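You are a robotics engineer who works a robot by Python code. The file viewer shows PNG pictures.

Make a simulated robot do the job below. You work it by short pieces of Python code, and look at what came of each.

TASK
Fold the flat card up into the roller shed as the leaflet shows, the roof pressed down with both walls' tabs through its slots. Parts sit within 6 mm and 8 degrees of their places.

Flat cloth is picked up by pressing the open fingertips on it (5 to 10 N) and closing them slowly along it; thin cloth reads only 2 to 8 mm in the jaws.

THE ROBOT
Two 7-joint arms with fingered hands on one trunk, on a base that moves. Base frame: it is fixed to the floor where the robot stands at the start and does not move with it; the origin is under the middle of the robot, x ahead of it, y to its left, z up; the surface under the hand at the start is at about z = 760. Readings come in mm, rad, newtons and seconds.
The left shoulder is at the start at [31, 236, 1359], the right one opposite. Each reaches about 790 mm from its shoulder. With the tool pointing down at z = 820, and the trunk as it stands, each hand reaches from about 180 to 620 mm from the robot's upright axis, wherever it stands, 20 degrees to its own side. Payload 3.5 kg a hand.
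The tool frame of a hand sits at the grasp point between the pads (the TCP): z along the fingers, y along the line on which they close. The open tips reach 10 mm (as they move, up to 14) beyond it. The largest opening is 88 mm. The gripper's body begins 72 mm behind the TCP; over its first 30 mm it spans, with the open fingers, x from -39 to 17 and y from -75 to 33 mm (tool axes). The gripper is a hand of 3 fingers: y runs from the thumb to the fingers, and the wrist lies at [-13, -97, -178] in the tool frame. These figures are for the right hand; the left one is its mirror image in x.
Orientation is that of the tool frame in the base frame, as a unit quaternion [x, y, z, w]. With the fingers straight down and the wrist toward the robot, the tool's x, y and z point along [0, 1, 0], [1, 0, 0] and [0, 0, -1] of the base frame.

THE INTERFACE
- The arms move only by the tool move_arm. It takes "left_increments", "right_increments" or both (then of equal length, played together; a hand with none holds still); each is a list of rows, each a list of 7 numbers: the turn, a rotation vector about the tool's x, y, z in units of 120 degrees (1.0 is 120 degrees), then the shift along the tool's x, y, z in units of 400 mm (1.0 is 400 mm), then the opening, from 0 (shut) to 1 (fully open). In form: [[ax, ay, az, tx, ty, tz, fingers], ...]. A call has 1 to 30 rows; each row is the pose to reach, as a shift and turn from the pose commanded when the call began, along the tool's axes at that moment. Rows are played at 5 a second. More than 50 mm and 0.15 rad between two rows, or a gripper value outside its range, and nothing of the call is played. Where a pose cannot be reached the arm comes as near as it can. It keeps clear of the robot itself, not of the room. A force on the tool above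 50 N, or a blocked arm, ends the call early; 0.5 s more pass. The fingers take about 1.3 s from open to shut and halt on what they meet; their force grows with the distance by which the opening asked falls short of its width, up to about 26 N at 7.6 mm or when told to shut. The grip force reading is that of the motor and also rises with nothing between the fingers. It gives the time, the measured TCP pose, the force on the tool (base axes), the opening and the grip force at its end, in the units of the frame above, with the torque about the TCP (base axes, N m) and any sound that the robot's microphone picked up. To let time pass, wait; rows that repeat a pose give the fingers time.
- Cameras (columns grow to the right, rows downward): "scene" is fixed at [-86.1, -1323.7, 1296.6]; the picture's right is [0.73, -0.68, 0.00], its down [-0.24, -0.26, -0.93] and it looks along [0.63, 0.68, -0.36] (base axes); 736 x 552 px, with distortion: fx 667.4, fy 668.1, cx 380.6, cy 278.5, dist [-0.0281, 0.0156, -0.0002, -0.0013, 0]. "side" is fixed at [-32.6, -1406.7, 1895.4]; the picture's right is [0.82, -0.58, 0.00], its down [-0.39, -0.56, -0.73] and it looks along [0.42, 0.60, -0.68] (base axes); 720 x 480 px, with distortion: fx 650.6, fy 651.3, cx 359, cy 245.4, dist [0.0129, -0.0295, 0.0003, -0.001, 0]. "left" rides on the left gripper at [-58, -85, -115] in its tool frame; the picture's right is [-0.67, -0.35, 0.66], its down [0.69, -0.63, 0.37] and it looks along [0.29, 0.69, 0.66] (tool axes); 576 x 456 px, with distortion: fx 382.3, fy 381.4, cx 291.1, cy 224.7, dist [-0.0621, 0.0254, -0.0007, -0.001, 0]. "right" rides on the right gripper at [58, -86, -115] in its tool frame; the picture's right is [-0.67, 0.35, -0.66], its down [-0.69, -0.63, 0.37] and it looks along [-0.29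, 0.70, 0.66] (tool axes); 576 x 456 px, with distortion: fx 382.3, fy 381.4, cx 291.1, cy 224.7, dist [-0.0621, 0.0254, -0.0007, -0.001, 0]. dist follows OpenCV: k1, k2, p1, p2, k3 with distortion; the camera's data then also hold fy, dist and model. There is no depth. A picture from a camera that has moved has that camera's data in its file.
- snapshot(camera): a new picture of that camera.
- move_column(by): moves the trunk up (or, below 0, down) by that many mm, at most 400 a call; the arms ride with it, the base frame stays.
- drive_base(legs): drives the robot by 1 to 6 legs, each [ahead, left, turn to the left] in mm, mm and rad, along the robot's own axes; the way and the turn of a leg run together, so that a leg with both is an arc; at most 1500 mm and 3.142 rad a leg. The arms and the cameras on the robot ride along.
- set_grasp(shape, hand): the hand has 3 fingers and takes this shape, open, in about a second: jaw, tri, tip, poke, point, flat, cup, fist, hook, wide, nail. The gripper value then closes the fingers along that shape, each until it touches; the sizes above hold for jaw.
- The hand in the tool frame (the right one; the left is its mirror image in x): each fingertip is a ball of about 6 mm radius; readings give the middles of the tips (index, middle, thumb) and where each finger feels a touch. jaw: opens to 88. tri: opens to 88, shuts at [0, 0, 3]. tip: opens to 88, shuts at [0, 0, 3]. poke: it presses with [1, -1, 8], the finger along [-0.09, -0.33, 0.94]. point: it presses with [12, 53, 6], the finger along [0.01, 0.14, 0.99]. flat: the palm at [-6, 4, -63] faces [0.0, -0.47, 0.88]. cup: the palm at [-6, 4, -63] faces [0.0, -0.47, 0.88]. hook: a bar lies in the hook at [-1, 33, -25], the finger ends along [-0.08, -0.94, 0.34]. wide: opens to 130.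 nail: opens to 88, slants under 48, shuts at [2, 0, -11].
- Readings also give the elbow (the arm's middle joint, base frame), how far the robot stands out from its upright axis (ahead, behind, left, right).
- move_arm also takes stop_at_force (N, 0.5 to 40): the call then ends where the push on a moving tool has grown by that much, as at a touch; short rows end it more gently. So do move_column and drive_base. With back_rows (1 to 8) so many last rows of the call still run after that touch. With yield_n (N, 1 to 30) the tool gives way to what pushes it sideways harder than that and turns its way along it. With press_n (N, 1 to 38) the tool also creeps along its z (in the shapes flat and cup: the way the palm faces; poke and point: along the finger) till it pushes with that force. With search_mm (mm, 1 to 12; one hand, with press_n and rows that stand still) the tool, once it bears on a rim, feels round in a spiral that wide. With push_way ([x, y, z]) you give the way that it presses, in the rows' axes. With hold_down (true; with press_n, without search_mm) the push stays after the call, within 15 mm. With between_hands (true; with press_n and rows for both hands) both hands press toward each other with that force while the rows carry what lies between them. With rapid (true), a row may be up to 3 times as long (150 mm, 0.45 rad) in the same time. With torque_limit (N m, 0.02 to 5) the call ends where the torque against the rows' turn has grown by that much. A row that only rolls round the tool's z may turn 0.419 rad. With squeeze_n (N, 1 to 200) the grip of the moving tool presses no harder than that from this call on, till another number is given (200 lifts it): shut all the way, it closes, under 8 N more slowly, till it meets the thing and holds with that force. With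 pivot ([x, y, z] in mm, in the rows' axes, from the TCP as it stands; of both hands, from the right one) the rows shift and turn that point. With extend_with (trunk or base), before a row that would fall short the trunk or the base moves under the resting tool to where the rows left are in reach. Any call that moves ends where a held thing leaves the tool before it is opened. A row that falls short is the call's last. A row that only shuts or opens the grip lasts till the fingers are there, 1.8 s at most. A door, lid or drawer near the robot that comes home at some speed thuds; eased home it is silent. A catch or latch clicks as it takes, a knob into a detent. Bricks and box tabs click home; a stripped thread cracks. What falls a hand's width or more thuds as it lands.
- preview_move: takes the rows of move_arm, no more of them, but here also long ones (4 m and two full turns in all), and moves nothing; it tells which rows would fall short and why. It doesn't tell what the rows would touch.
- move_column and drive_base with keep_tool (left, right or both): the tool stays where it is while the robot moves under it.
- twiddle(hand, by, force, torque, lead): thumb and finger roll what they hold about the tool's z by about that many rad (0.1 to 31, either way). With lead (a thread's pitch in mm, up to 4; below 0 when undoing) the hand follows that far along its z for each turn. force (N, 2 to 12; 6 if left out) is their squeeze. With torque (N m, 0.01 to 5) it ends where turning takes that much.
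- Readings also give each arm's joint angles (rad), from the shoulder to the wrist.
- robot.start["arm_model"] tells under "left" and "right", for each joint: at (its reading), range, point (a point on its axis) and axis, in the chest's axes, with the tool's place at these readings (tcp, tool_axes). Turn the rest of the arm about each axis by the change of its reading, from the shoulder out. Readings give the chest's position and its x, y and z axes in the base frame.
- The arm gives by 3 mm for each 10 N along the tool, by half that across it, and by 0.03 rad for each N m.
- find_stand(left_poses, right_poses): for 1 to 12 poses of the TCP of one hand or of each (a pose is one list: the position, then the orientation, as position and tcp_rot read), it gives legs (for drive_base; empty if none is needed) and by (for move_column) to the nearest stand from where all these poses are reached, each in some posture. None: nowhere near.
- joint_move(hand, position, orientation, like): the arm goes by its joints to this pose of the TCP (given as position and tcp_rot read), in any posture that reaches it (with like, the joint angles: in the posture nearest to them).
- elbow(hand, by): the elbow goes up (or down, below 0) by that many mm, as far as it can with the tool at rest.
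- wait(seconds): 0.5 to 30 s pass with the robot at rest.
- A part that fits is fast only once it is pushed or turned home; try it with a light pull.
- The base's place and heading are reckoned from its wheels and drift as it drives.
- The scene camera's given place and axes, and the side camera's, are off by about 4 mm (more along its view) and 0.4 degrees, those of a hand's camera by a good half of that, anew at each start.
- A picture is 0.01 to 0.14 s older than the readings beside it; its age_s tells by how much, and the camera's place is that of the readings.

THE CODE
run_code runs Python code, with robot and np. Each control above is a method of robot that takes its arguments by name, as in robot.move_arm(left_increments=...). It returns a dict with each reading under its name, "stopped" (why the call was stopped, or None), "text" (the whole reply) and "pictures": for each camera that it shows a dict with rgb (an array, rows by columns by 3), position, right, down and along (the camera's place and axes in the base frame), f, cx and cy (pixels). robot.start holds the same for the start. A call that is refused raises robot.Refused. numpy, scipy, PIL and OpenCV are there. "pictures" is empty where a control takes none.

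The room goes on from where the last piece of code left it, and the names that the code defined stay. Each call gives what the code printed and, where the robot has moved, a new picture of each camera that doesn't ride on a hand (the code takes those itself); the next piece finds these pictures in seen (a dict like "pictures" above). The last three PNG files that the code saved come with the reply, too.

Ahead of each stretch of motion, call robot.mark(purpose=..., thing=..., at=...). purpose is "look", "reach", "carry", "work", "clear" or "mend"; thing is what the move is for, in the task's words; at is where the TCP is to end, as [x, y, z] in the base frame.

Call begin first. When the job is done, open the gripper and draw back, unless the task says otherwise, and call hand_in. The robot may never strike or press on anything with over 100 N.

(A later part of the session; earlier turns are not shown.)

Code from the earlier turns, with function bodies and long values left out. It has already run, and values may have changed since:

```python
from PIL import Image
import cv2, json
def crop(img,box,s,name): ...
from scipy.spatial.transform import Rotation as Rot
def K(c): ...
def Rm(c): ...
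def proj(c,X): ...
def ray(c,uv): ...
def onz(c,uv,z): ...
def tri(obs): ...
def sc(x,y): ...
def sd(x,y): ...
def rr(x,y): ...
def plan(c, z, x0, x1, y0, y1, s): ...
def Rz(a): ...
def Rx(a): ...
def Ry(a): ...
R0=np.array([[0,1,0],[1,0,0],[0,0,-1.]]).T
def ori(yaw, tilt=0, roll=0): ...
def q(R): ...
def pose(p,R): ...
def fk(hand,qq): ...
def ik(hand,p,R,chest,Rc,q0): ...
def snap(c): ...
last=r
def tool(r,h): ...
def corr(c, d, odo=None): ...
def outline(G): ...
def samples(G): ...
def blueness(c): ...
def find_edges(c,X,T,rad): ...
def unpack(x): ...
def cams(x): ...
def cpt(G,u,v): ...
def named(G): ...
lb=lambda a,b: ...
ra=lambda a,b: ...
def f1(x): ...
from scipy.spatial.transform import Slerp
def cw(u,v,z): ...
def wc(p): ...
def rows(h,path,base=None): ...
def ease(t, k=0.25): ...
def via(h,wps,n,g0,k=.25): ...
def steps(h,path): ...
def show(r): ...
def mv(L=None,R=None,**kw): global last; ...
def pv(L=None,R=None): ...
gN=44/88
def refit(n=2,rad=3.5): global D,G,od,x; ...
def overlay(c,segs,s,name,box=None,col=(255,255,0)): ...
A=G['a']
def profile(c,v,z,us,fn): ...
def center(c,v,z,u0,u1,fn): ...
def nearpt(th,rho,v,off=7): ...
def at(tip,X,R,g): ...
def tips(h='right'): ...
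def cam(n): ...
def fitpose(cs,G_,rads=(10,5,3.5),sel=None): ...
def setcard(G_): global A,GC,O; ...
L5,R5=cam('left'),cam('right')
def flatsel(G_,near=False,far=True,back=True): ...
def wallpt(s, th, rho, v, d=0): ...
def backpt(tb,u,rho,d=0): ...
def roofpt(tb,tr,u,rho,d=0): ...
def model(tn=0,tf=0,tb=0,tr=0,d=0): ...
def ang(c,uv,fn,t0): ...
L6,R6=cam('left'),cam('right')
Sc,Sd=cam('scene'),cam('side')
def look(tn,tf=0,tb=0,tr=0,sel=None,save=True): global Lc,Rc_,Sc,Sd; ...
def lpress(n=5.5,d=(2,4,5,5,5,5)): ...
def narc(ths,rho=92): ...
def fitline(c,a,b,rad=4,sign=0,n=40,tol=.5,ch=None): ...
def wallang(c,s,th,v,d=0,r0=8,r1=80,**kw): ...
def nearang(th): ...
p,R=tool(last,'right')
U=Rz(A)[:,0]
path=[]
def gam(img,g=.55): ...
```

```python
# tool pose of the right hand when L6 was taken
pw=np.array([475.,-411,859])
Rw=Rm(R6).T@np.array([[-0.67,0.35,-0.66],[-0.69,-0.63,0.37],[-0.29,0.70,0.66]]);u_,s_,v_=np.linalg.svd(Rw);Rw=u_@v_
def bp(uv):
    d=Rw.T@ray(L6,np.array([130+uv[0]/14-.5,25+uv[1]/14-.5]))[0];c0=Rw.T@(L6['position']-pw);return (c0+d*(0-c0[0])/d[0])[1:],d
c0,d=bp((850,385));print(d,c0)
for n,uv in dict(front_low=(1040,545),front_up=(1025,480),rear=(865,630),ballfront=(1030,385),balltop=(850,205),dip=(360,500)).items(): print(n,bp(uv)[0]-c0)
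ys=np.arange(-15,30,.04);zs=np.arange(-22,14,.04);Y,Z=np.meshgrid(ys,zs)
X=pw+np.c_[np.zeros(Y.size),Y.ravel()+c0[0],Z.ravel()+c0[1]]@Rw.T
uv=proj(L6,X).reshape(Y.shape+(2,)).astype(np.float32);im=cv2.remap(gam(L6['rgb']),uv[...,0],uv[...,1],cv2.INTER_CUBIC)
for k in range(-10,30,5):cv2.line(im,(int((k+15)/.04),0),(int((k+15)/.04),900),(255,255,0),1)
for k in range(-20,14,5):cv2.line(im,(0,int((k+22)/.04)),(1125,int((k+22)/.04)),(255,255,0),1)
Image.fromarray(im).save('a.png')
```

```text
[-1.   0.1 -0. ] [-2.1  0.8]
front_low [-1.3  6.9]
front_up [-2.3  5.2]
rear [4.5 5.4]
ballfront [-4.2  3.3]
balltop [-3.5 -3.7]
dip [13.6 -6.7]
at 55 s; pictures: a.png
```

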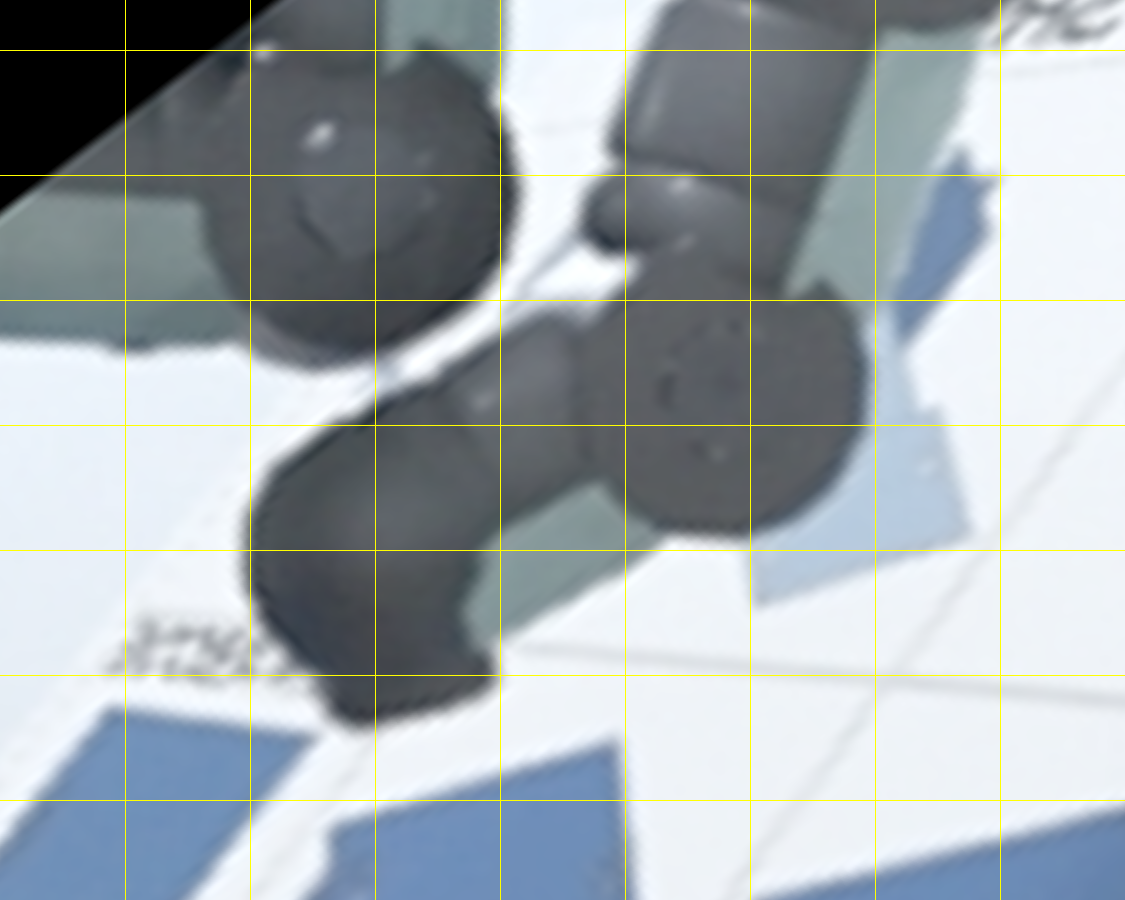

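```python
IX=np.array([1.0,28.5,-10.3])
RF=ori(A+24,-9)
Rp=via('right',[at(IX,cw(152,82,28),ori(A+17,-8),gN),at(IX,cw(153,89,12),RF,gN)],7,gN)
arc=[(Rp[-1][0]+Rz(A)@np.array([-5-85*(1-np.cos(t)),0,85*np.sin(t)]),RF,gN) for t in np.radians([15,30,45,60,70])]
print(robot.preview_move(right_increments=rows('right',Rp+arc))['text'])
robot.mark(purpose="mend",thing="far wall (get a nail under its edge)",at=Rp[-1][0].tolist())
mv(R=Rp)
robot.mark(purpose="work",thing="floor of the card (hold it down)",at=last['left_position'])
lpress(10,(0,0,0,0))
look(91,0,sel=flatsel(GC));print(tips(),tips('left'))
```

```text
every row is in reach
right fingertips at the last pose, as now bent (base frame): [[589.0, -408.0, 853.0], [567.0, -426.0, 886.0], [536.0, -429.0, 862.0]]
t 56.8 stopped None
left card [-22.9 141.    7.5] F [-1.1, 1.9, 6.2] T [-0.04, 0.02, -0.01] w 0.0 0.0 [[-1.0, 3.0, 2.6], [6.8, -1.9, -39.2], [-5.2, -3.7, -34.4]] elbow [370.4, 22.8, 1064.3]
right card [126.5  77.9   6.5] F [0.2, -0.5, 0.2] T [-0.03, 0.03, -0.03] w 44.4 0.1 [[0.9, 28.4, -11.0], [-8.1, -3.1, -40.1], [-1.0, -29.7, -10.4]] elbow [390.5, -683.6, 1003.5]
left_still pressing with: 6.5
left_touch: [[-2.4, 2.9, 6.9], -, -]
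left_joint angles: [1.196, 0.895, -1.765, 1.745, 0.628, 0.274, 0.211]
right_joint angles: [1.094, 0.476, -1.098, 1.344, 1.089, -1.29, 1.114]
right joints allow a turn about the tool's z of: [1.571, -1.222]
t 58.1 stopped None
left card [-22.9 142.9   7.1] F [-0.3, 2.1, 9.7] T [-0.07, 0.02, -0.04] w 0.0 0.0 [[-1.0, 3.0, 2.6], [6.8, -1.9, -39.2], [-5.2, -3.7, -34.4]] elbow [368.5, 21.3, 1069.3]
right card [126.4  77.9   6.5] F [-0.1, -0.2, -0.2] T [0.01, -0.02, 0.01] w 44.4 0.1 [[0.9, 28.4, -11.0], [-8.1, -3.1, -40.1], [-1.0, -29.7, -10.4]] elbow [390.5, -683.6, 1003.5]
left_mean force: [-0.81, 2.11, 9.13]
left_still pressing with: 10
left_touch: [[-2.0, 3.9, 7.5], -, -]
left_joint angles: [1.196, 0.895, -1.766, 1.744, 0.627, 0.279, 0.211]
right_mean force: [0.03, 0.16, 0.17]
right_joint angles: [1.094, 0.476, -1.098, 1.344, 1.089, -1.29, 1.114]
left joints allow a turn about the tool's z of: [2.967, -1.745]
[185, 141] [492.27, -492.37, -3.34] 0.08
[183, 142] [492.25, -492.38, -3.33] 0.02
[184, 141, 30, 34] [491.79, -492.21, -3.16] 0.09
[183, 139, 21, 34] [491.8, -492.2, -3.16] 0.04
[array([153.8,  90.7,  12.8]), array([133.1,  71.9,  46.6]), array([101.8,  66.1,  21.6])] [array([-22.6, 139.4,   6.2]), array([-22.2, 163.9,  41.3]), array([-33.4, 161.1,  35.2])]
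at 58 s; pictures: scene, side, l.png, r.png
```

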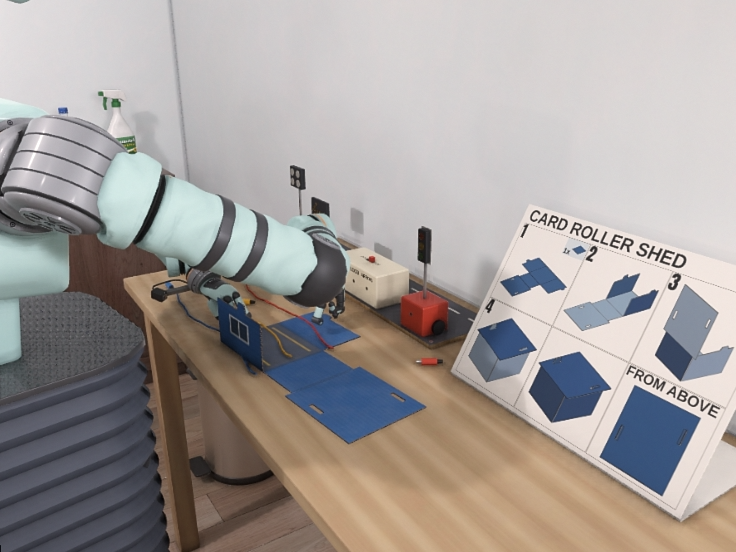

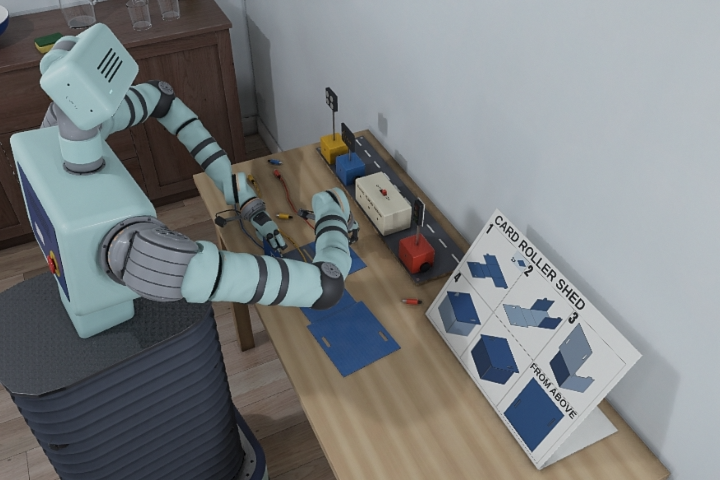

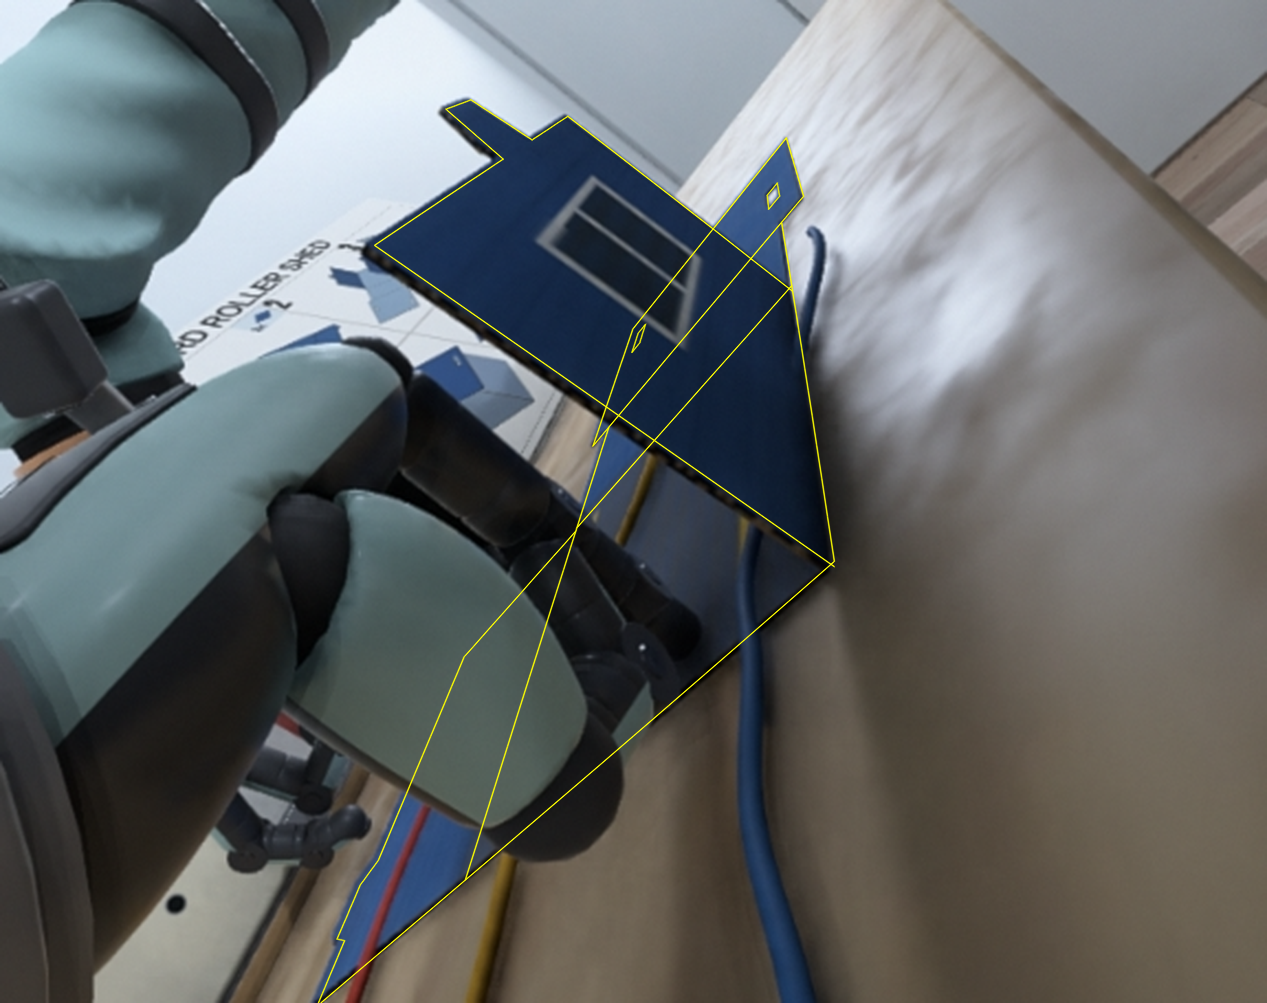

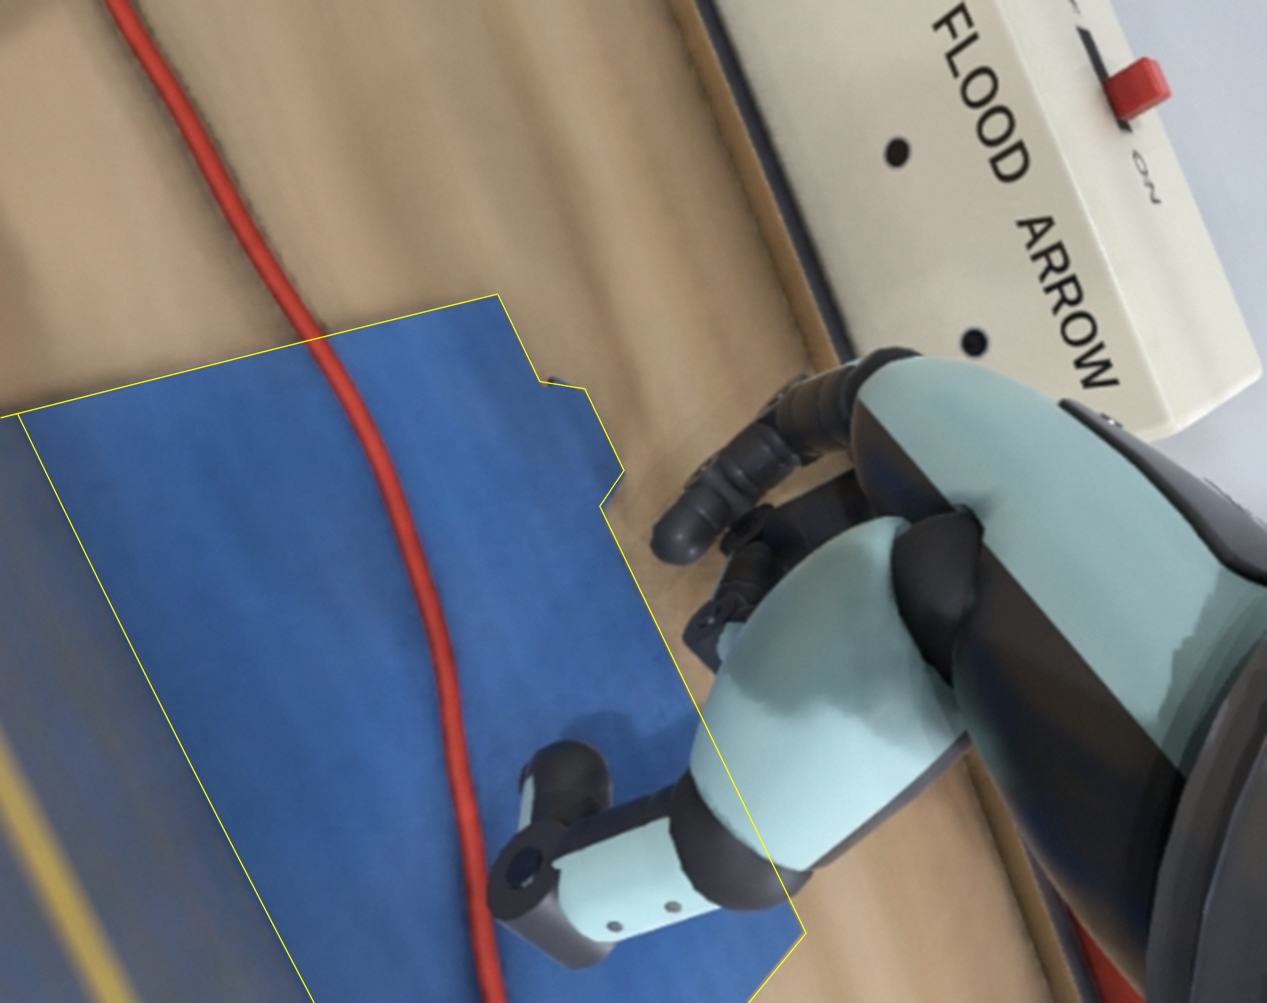

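```python
def look(tn,tf=0,tb=0,tr=0,sel=None,save=True):
    global Lc,Rc_,Sc,Sd
    Lc,Rc_,Sc,Sd=cam('left'),cam('right'),cam('scene'),cam('side')
    if sel is not None:
        g=fitpose([Sc,Sd],GC,(8,4,3),sel);setcard(g)
    if save:
        overlay(Lc,model(tn,tf,tb,tr),2.2,'l.png');overlay(Rc_,model(tn,tf,tb,tr),2.2,'r.png')
p,R=tool(last,'right');U=Rz(A)[:,0];V=Rz(A)[:,1]
path=[(p+U*du+[0,0,dz],R,gN) for du,dz in((0,-2.5),(0,-4),(-.5,-4),(-1.5,-4),(-3,-4),(-4.5,-4),(-6,-4),(-7,-4),(-7,-4))]
robot.mark(purpose="mend",thing="far wall (get a nail under its edge)",at=(path[-1][0]-[0,0,2]).tolist())
mv(R=path,press_n=2,push_way=(R.T@[0,0,-1.]).tolist())
look(91,sel=flatsel(GC),save=False);print(tips(),tips('left'))
crop(Rc_['rgb'],(250,190,350,290),10,'a.png');crop(gam(Lc['rgb'],.7),(110,340,210,430),11,'b.png')
```

```text
t 60.4 stopped None
left card [-22.3 143.    7.2] F [0.0, 0.8, 9.9] T [-0.04, 0.01, -0.02] w 0.0 0.1 [[-1.0, 3.0, 2.6], [6.8, -1.9, -39.2], [-5.2, -3.7, -34.4]] elbow [369.1, 22.6, 1066.5]
right card [120.9  76.1   1.5] F [4.1, 0.7, 3.7] T [0.05, -0.09, -0.04] w 46.8 0.2 [[0.2, 30.9, -10.3], [-8.1, -3.1, -40.1], [-1.0, -29.7, -10.4]] elbow [388.1, -687.8, 998.1]
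left_still pressing with: 10
left_touch: [[-2.4, 4.7, 8.3], -, -]
left_joint angles: [1.194, 0.895, -1.765, 1.744, 0.627, 0.279, 0.209]
right_touch: [[3.4, 27.9, -3.6], -, -]
right_joint angles: [1.075, 0.48, -1.103, 1.365, 1.063, -1.286, 1.133]
right joints allow a turn about the tool's z of: [1.571, -1.396]
[178, 135] [491.95, -492.33, -3.36] 0.06
[174, 135] [491.94, -492.35, -3.36] 0.03
[174, 134] [491.93, -492.35, -3.36] 0.03
[array([149.8,  89.7,   6.9]), array([126.6,  70.6,  41.7]), array([95.5, 64.7, 16.4])] [array([-23.1, 139.1,   6.3]), array([-22.8, 163.6,  41.4]), array([-34. , 160.7,  35.3])]
at 60 s; pictures: scene, side, a.png, b.png
```

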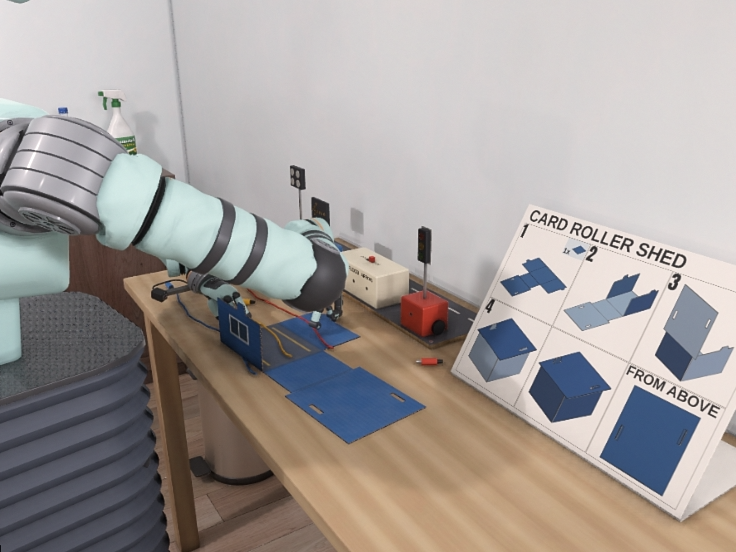

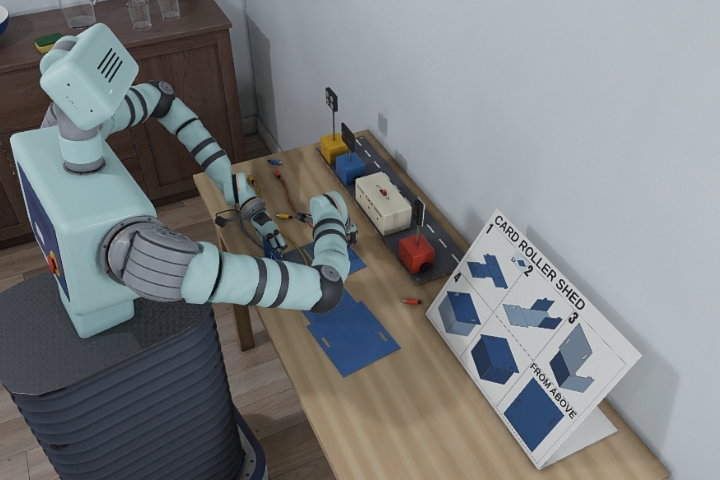

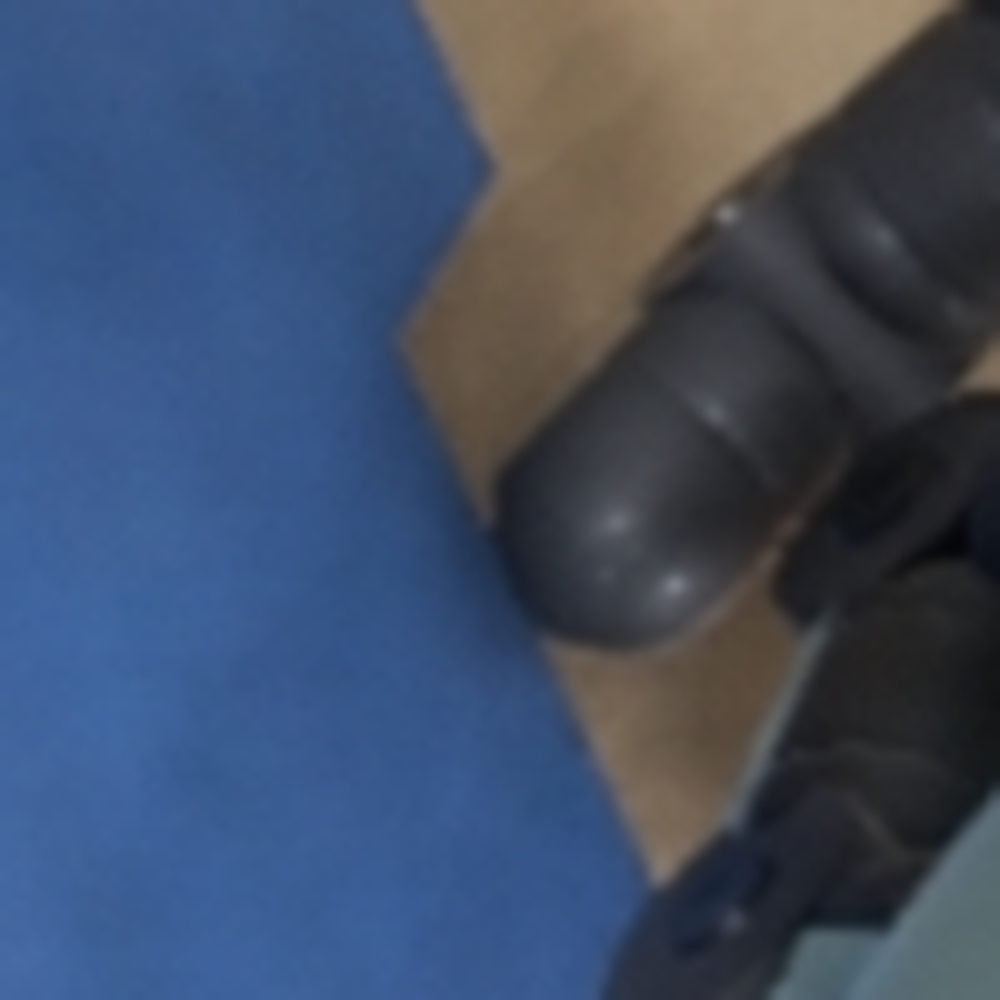

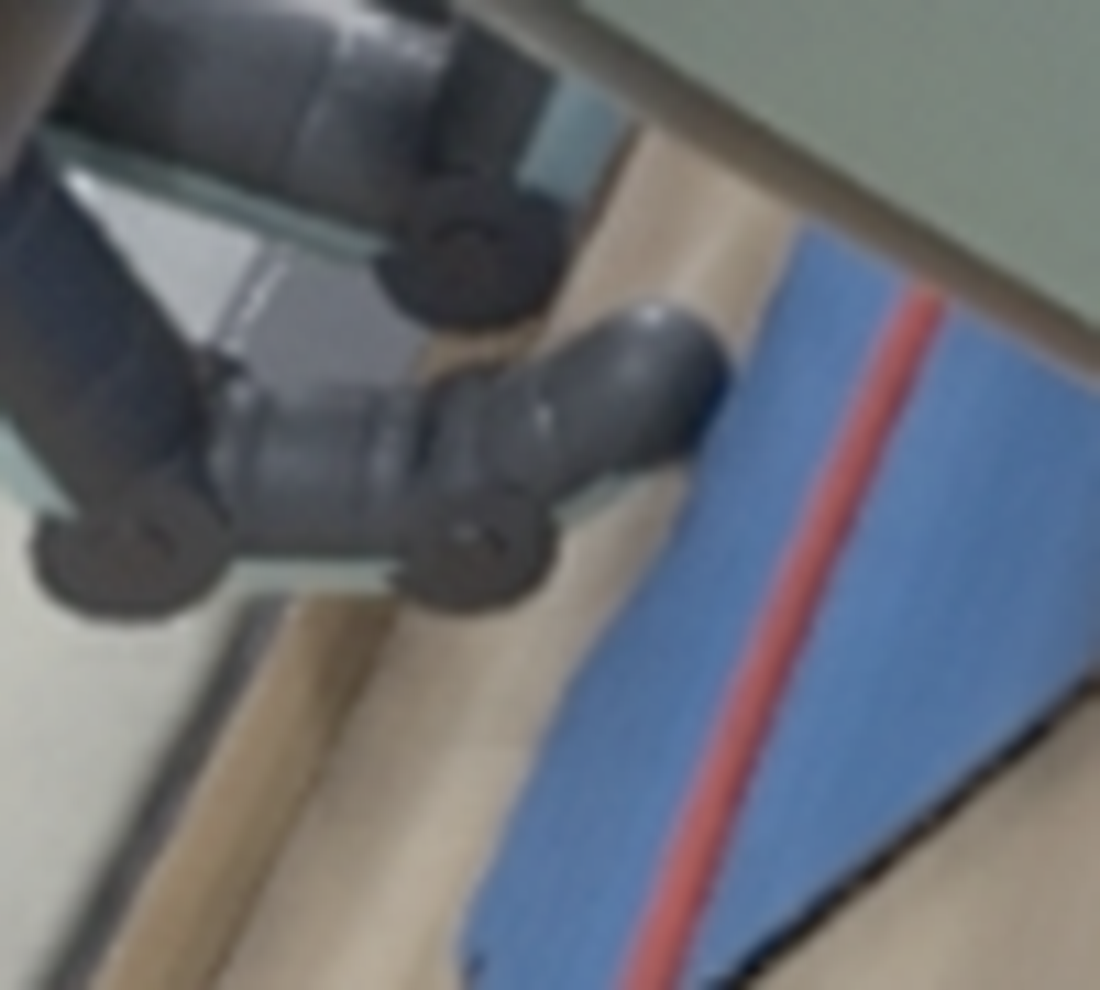

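```python
p,R=tool(last,'right');U=Rz(A)[:,0];V=Rz(A)[:,1]
path=[]
for th,ex in ((.5,1.0),(2,1.6),(4.5,2.0),(8,2.3),(12,2.6),(16,2.9),(20,3.1),(24,3.2),(27,3.3),(28,3.3)):
    t=np.radians(th);rho=85-ex;path.append((p-U*(85-rho*np.cos(t))+[0,0,rho*np.sin(t)],R,gN))
robot.mark(purpose="work",thing="far wall (fold it up)",at=path[-1][0].tolist())
mv(R=path)
look(91,27,sel=flatsel(GC,far=False));print(tips(),tips('left'))
```

```text
t 63.1 stopped None
left card [-22.9 142.3   8.9] F [-4.2, 1.6, 9.1] T [-0.05, 0.02, 0.01] w 0.0 0.1 [[-1.0, 3.0, 2.6], [6.8, -1.9, -39.2], [-5.2, -3.7, -34.4]] elbow [371.0, 22.0, 1064.5]
right card [105.8  77.2  38.1] F [0.6, 0.3, -0.7] T [-0.02, 0.0, -0.02] w 44.1 0.0 [[-0.2, 27.8, -10.7], [-8.1, -3.1, -40.1], [-1.0, -29.7, -10.4]] elbow [392.3, -699.5, 1010.2]
left_still pressing with: 10
left_touch: [[-2.5, 3.5, 8.0], -, -]
left_joint angles: [1.196, 0.894, -1.766, 1.744, 0.625, 0.279, 0.209]
right_joint angles: [1.1, 0.532, -1.079, 1.51, 1.136, -1.421, 1.225]
right joints allow a turn about the tool's z of: [1.745, -1.571]
[141, 107] [486.52, -492.81, -4.76] 0.08
[142, 108] [486.67, -492.5, -4.78] 0.05
[142, 108] [486.66, -492.55, -4.77] 0.02
[array([135.6,  92.6,  44.2]), array([115.6,  74.6,  78.2]), array([84.5, 67.8, 53.2])] [array([-21.2, 138.3,   8. ]), array([-21.6, 162.8,  43.1]), array([-32.7, 159.7,  37. ])]
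at 63 s; pictures: scene, side, l.png, r.png
```

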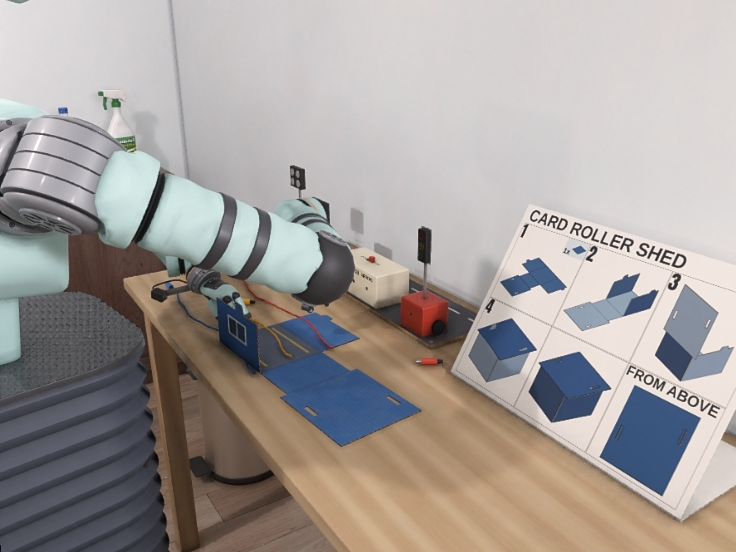

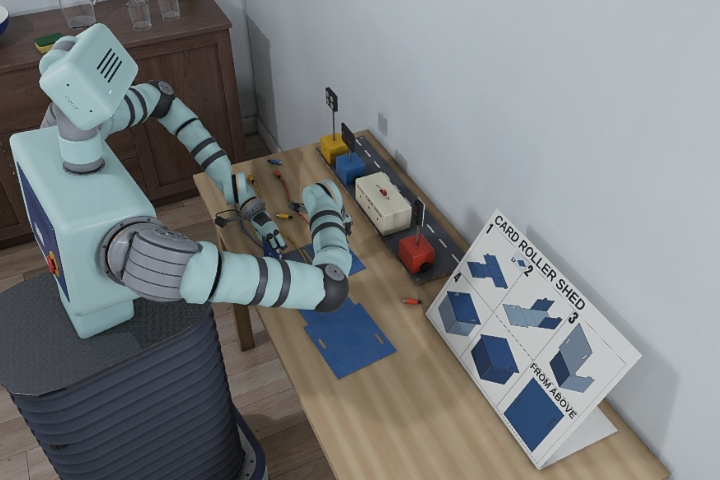

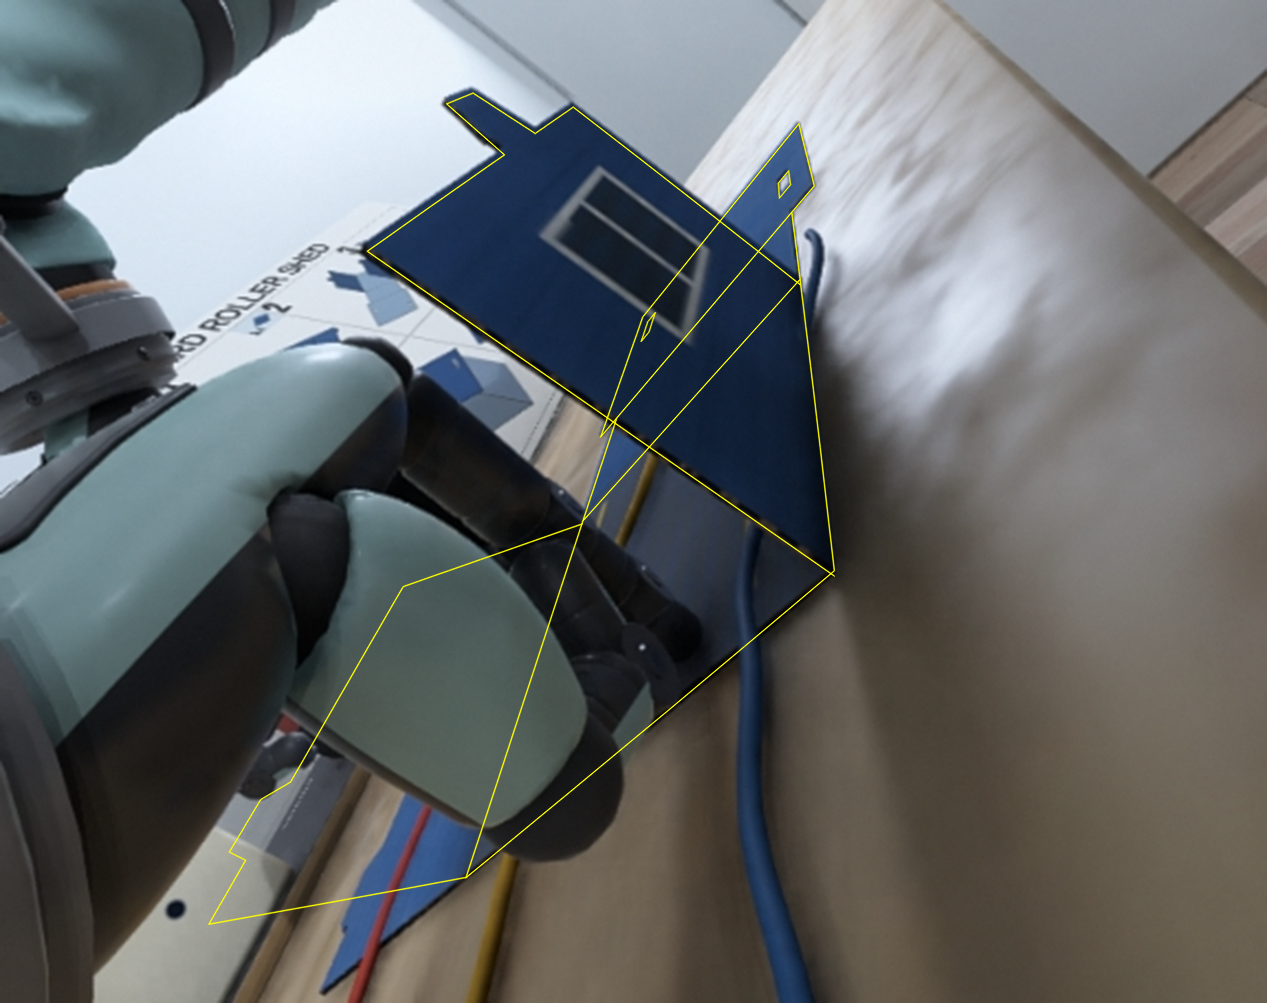

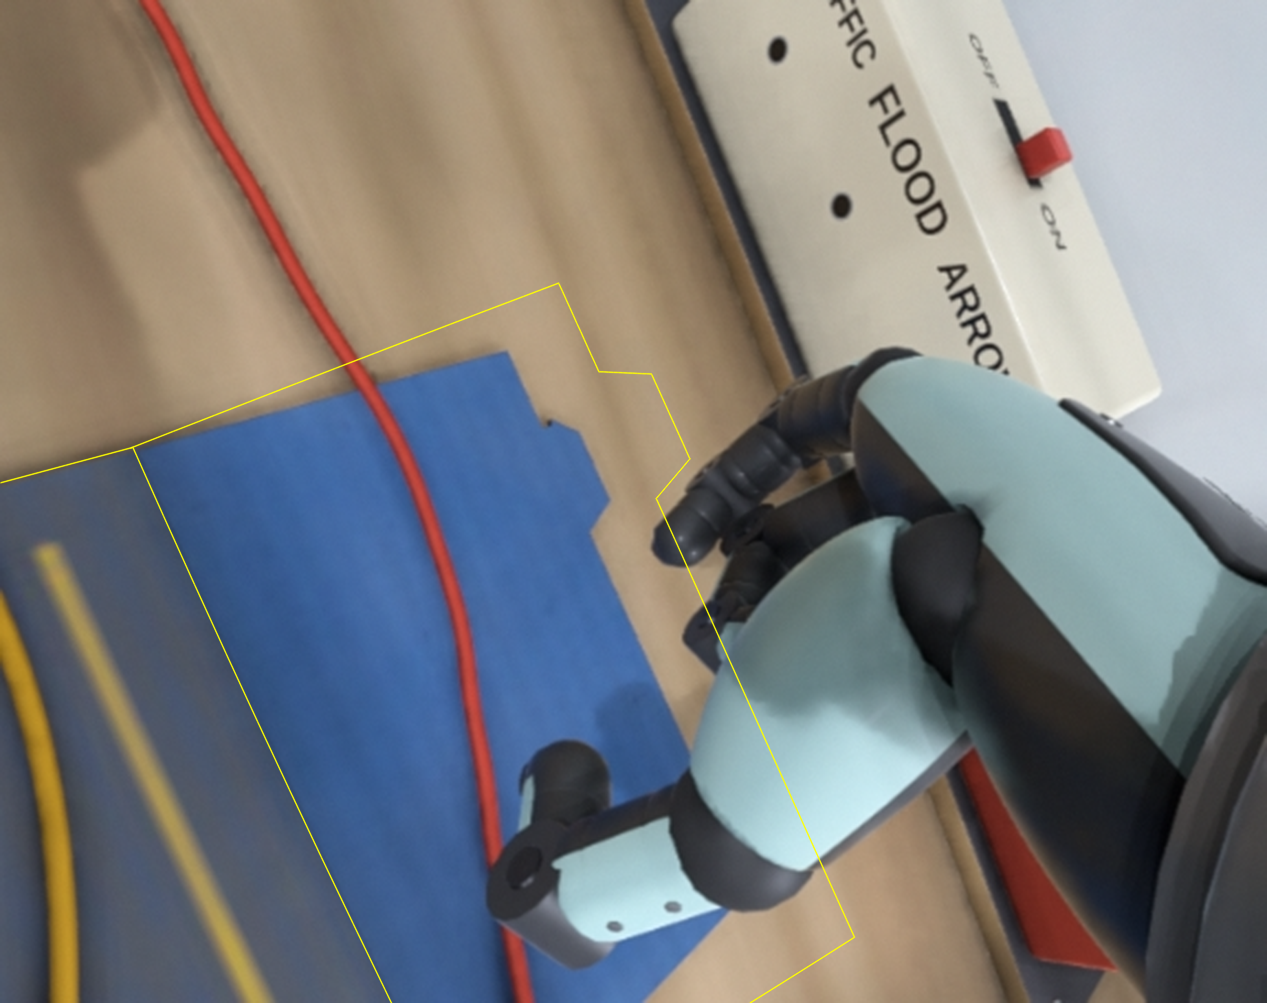

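```python
look(91,0,sel=flatsel(GC),save=False);nearang(91)
def rolled(p,yaw=0): return Rz(A+yaw)@Rx(-(90-p))@R0
RP=rolled(45)
p,R=tool(last,'left')
Lp=via('left',[(p+[0,6,14],R,0),(cw(-35,176,55),Slerp([0,1],Rot.from_matrix([R,RP]))(.4).as_matrix(),0),(cw(-58,178,106),RP,0)],15,0)
RW_=ori(A+30,-12)
Rp=via('right',[at(IX,cw(156,40,30),ori(A+28,-11),gN),at(IX,cw(160,18,11),RW_,gN)],9,gN);Rp=Rp+[Rp[-1]]*6
pv(Lp,Rp)
def abouthinge(p,R,deg,piv):
    Q=Rot.from_rotvec(np.radians(-deg)*Rz(A)[:,1]).as_matrix();return piv+Q@(p-piv),Q@R
pin=cw(-58,132,68)
seqL=Lp[2::3]+[(pin,RP,0)]+[(*abouthinge(pin,RP,d,cw(-60,0,0)),0) for d in(10,22)]+[(pin,RP,0),(cw(-58,165,90),RP,0),(cw(-10,150,40),RP,0),(cw(-5,125,10),RP,0),(cw(-5,100,10),rolled(55),0)]
print(robot.preview_move(left_increments=rows('left',seqL))['text'])
q0=np.array(last['left_joint angles']);ch=np.array(last['chest position']);Rc=np.array(last['chest axes']).T
for p,R,g in seqL:
    x_,e,pt=ik('left',p,R,ch,Rc,q0);q0=x_;print(wc(p),np.round(x_,2).tolist(),round(e,1),'elbow',pt[3],'wrist',wc(pt[5]),'cam',wc(p+R@[-58,-85,-115]))
```

```text
[189, 137] [486.89, -492.63, -4.85] 0.04
[188, 136] [486.88, -492.65, -4.85] 0.03
[187, 136] [486.88, -492.65, -4.85] 0.03
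left front 1 (np.float64(91.33), np.float64(-60.91), 21, 40)
left front -1 (np.float64(91.28), np.float64(-59.34), 30, 40)
left back (np.float64(91.57), np.float64(-61.23), 40, 40)
[11.803, 0.136]
[13.81, 0.017]
every row is in reach
left fingertips at the last pose, as now bent (base frame): [[447.0, -314.0, 859.0], [444.0, -279.0, 883.0], [443.0, -291.0, 888.0]]
right fingertips at the last pose, as now bent (base frame): [[649.0, -489.0, 771.0], [630.0, -507.0, 806.0], [598.0, -513.0, 783.0]]
every row is in reach
left fingertips at the last pose, as now bent (base frame): [[493.0, -396.0, 763.0], [490.0, -365.0, 792.0], [489.0, -378.0, 795.0]]
[-23.5 157.1  33.8] [1.19, 0.98, -1.72, 1.83, 0.7, 0.23, 0.26] 0.0 elbow [ 361.3   43.9 1077.9] wrist [-62.2 323.4 143.5] cam [-117.6  263.8   93.7]
[-33.2 175.   51.2] [0.89, 1.07, -1.37, 1.97, 0.86, -0.02, 0.45] 0.0 elbow [ 306.6   81.5 1043.4] wrist [-92.  338.4 156.2] cam [-137.5  260.   126.7]
[-42.6 177.7  73.5] [0.56, 1.02, -0.96, 2.12, 0.79, -0.41, 0.94] 0.0 elbow [249.   90.  993.3] wrist [-120.7  332.1  179.5] cam [-146.3  240.9  168.7]
[-53.2 178.3  96.4] [0.39, 0.94, -0.74, 2.26, 0.76, -0.78, 1.43] 0.0 elbow [217.   81.8 962.3] wrist [-145.9  319.3  209.1] cam [-145.6  224.   211.2]
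[-58. 178. 106.] [0.36, 0.9, -0.69, 2.32, 0.78, -0.95, 1.63] 0.0 elbow [210.2  76.  952.3] wrist [-154.9  312.8  222.8] cam [-143.   218.3  228.3]
[-58. 132.  68.] [0.35, 0.7, -0.79, 2.21, 0.62, -0.97, 1.62] 0.0 elbow [208.3  30.9 910.6] wrist [-154.9  266.8  184.8] cam [-143.   172.3  190.3]
[-69.8 132.   67.3] [0.22, 0.68, -0.78, 2.24, 0.35, -0.82, 1.54] 0.0 elbow [168.8  28.7 898.4] wrist [-185.6  266.7  165.5] cam [-174.8  172.3  173. ]
[-83.6 132.   63.8] [0.05, 0.62, -0.76, 2.22, 0.02, -0.56, 1.41] 0.0 elbow [117.1  18.5 887.2] wrist [-217.2  266.7  135.7] cam [-208.3  172.3  145.4]
[-58. 132.  68.] [0.34, 0.7, -0.78, 2.21, 0.62, -0.98, 1.62] 0.0 elbow [207.2  30.1 909.6] wrist [-154.9  266.8  184.7] cam [-143.   172.3  190.3]
[-58. 165.  90.] [0.35, 0.83, -0.72, 2.28, 0.72, -0.95, 1.62] 0.0 elbow [207.3  62.  936.5] wrist [-154.9  299.7  206.8] cam [-143.   205.3  212.3]
[-10. 150.  40.] [0.44, 0.72, -0.8, 2.0, 0.69, -0.79, 1.49] 0.0 elbow [233.6  31.1 921.3] wrist [-106.9  284.7  156.8] cam [-95.  190.3 162.3]
[ -5. 125.  10.] [0.44, 0.61, -0.83, 1.88, 0.61, -0.74, 1.46] 0.0 elbow [234.2   3.5 902.8] wrist [-101.9  259.7  126.8] cam [-90.  165.3 132.3]
[ -5. 100.  10.] [0.49, 0.49, -0.86, 1.9, 0.55, -1.06, 1.55] 0.0 elbow [248.7 -30.7 892. ] wrist [-101.9  212.4  148.4] cam [-90.  118.5 137.5]
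at 63 s; pictures: scene, side
```

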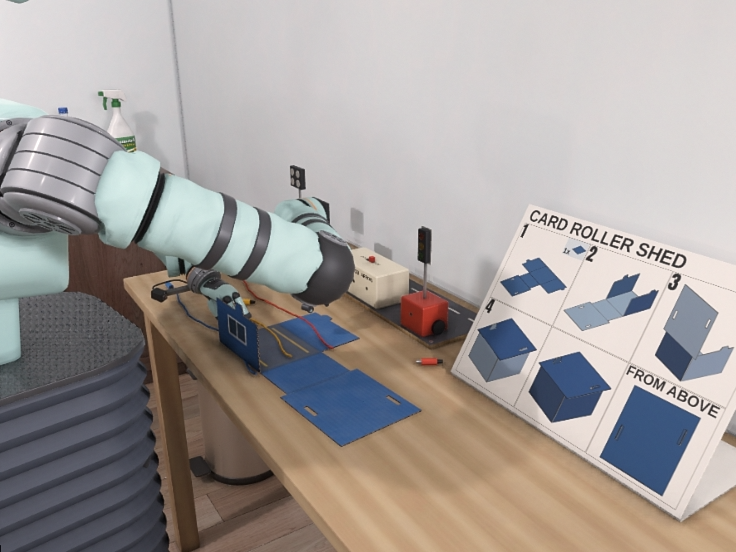

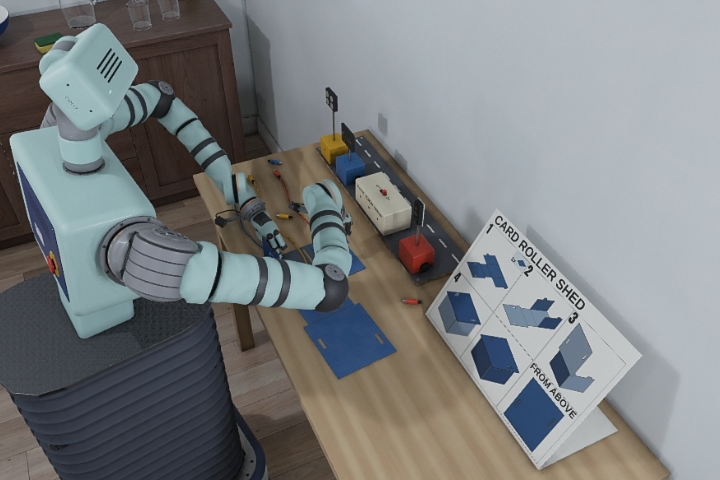

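```python
robot.mark(purpose="mend",thing="near wall (grip it to tip the card)",at=pin.tolist())
mv(Lp,Rp)
last=robot.set_grasp(shape='jaw',hand='left');show(last)
look(91,0,sel=flatsel(GC));print(tips(),tips('left'))
```

```text
t 66.5 stopped None
left card [-57.3 178.4 100.2] F [-0.2, -0.4, 0.8] T [0.01, 0.02, 0.0] w 0.0 0.1 [[-1.9, 1.2, 3.8], [6.8, -1.9, -39.2], [-5.2, -3.7, -34.4]] elbow [186.6, 59.7, 925.8]
right card [136.    2.    6.8] F [0.1, 0.7, -0.2] T [-0.01, 0.02, 0.01] w 44.1 0.0 [[-0.2, 27.8, -10.7], [-8.1, -3.1, -40.1], [-1.0, -29.7, -10.4]] elbow [373.0, -743.9, 1010.5]
left_joint angles: [0.271, 0.806, -0.585, 2.318, 0.848, -1.016, 1.501]
right_joint angles: [1.028, 0.661, -1.042, 1.417, 1.227, -1.236, 0.853]
left joints allow a turn about the tool's z of: [0.698, -1.047]
right joints allow a turn about the tool's z of: [1.92, -1.222]
t 67.4 stopped None
left card [-57.2 178.4 100.4] F [0.3, -0.8, 0.6] T [0.03, 0.0, -0.02] w 78.7 0.0 [[-4.2, 45.6, 3.5], [9.0, 43.4, 3.8], [-0.2, -46.5, 3.4]] elbow [186.6, 59.7, 925.8]
right card [135.9   2.    6.9] F [0.2, -0.3, 0.4] T [-0.04, -0.01, -0.01] w 44.1 0.0 [[-0.2, 27.8, -10.7], [-8.1, -3.1, -40.1], [-1.0, -29.7, -10.4]] elbow [373.0, -743.9, 1010.5]
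left_joint angles: [0.271, 0.806, -0.585, 2.318, 0.846, -1.016, 1.501]
right_joint angles: [1.026, 0.661, -1.042, 1.417, 1.227, -1.236, 0.853]
[172, 99] [487.86, -491.68, -5.26] 0.06
[168, 100] [487.88, -491.69, -5.27] 0.03
[168, 100] [487.88, -491.69, -5.27] 0.03
[array([160.4,  16.7,  11.8]), array([143.6,  -2.6,  46.8]), array([112.3, -12.7,  23.1])] [array([-13.8, 171.7, 101. ]), array([-16. , 180.9,  91.5]), array([-105.9,  174.1,   98.1])]
at 68 s; pictures: scene, side, l.png, r.png
```

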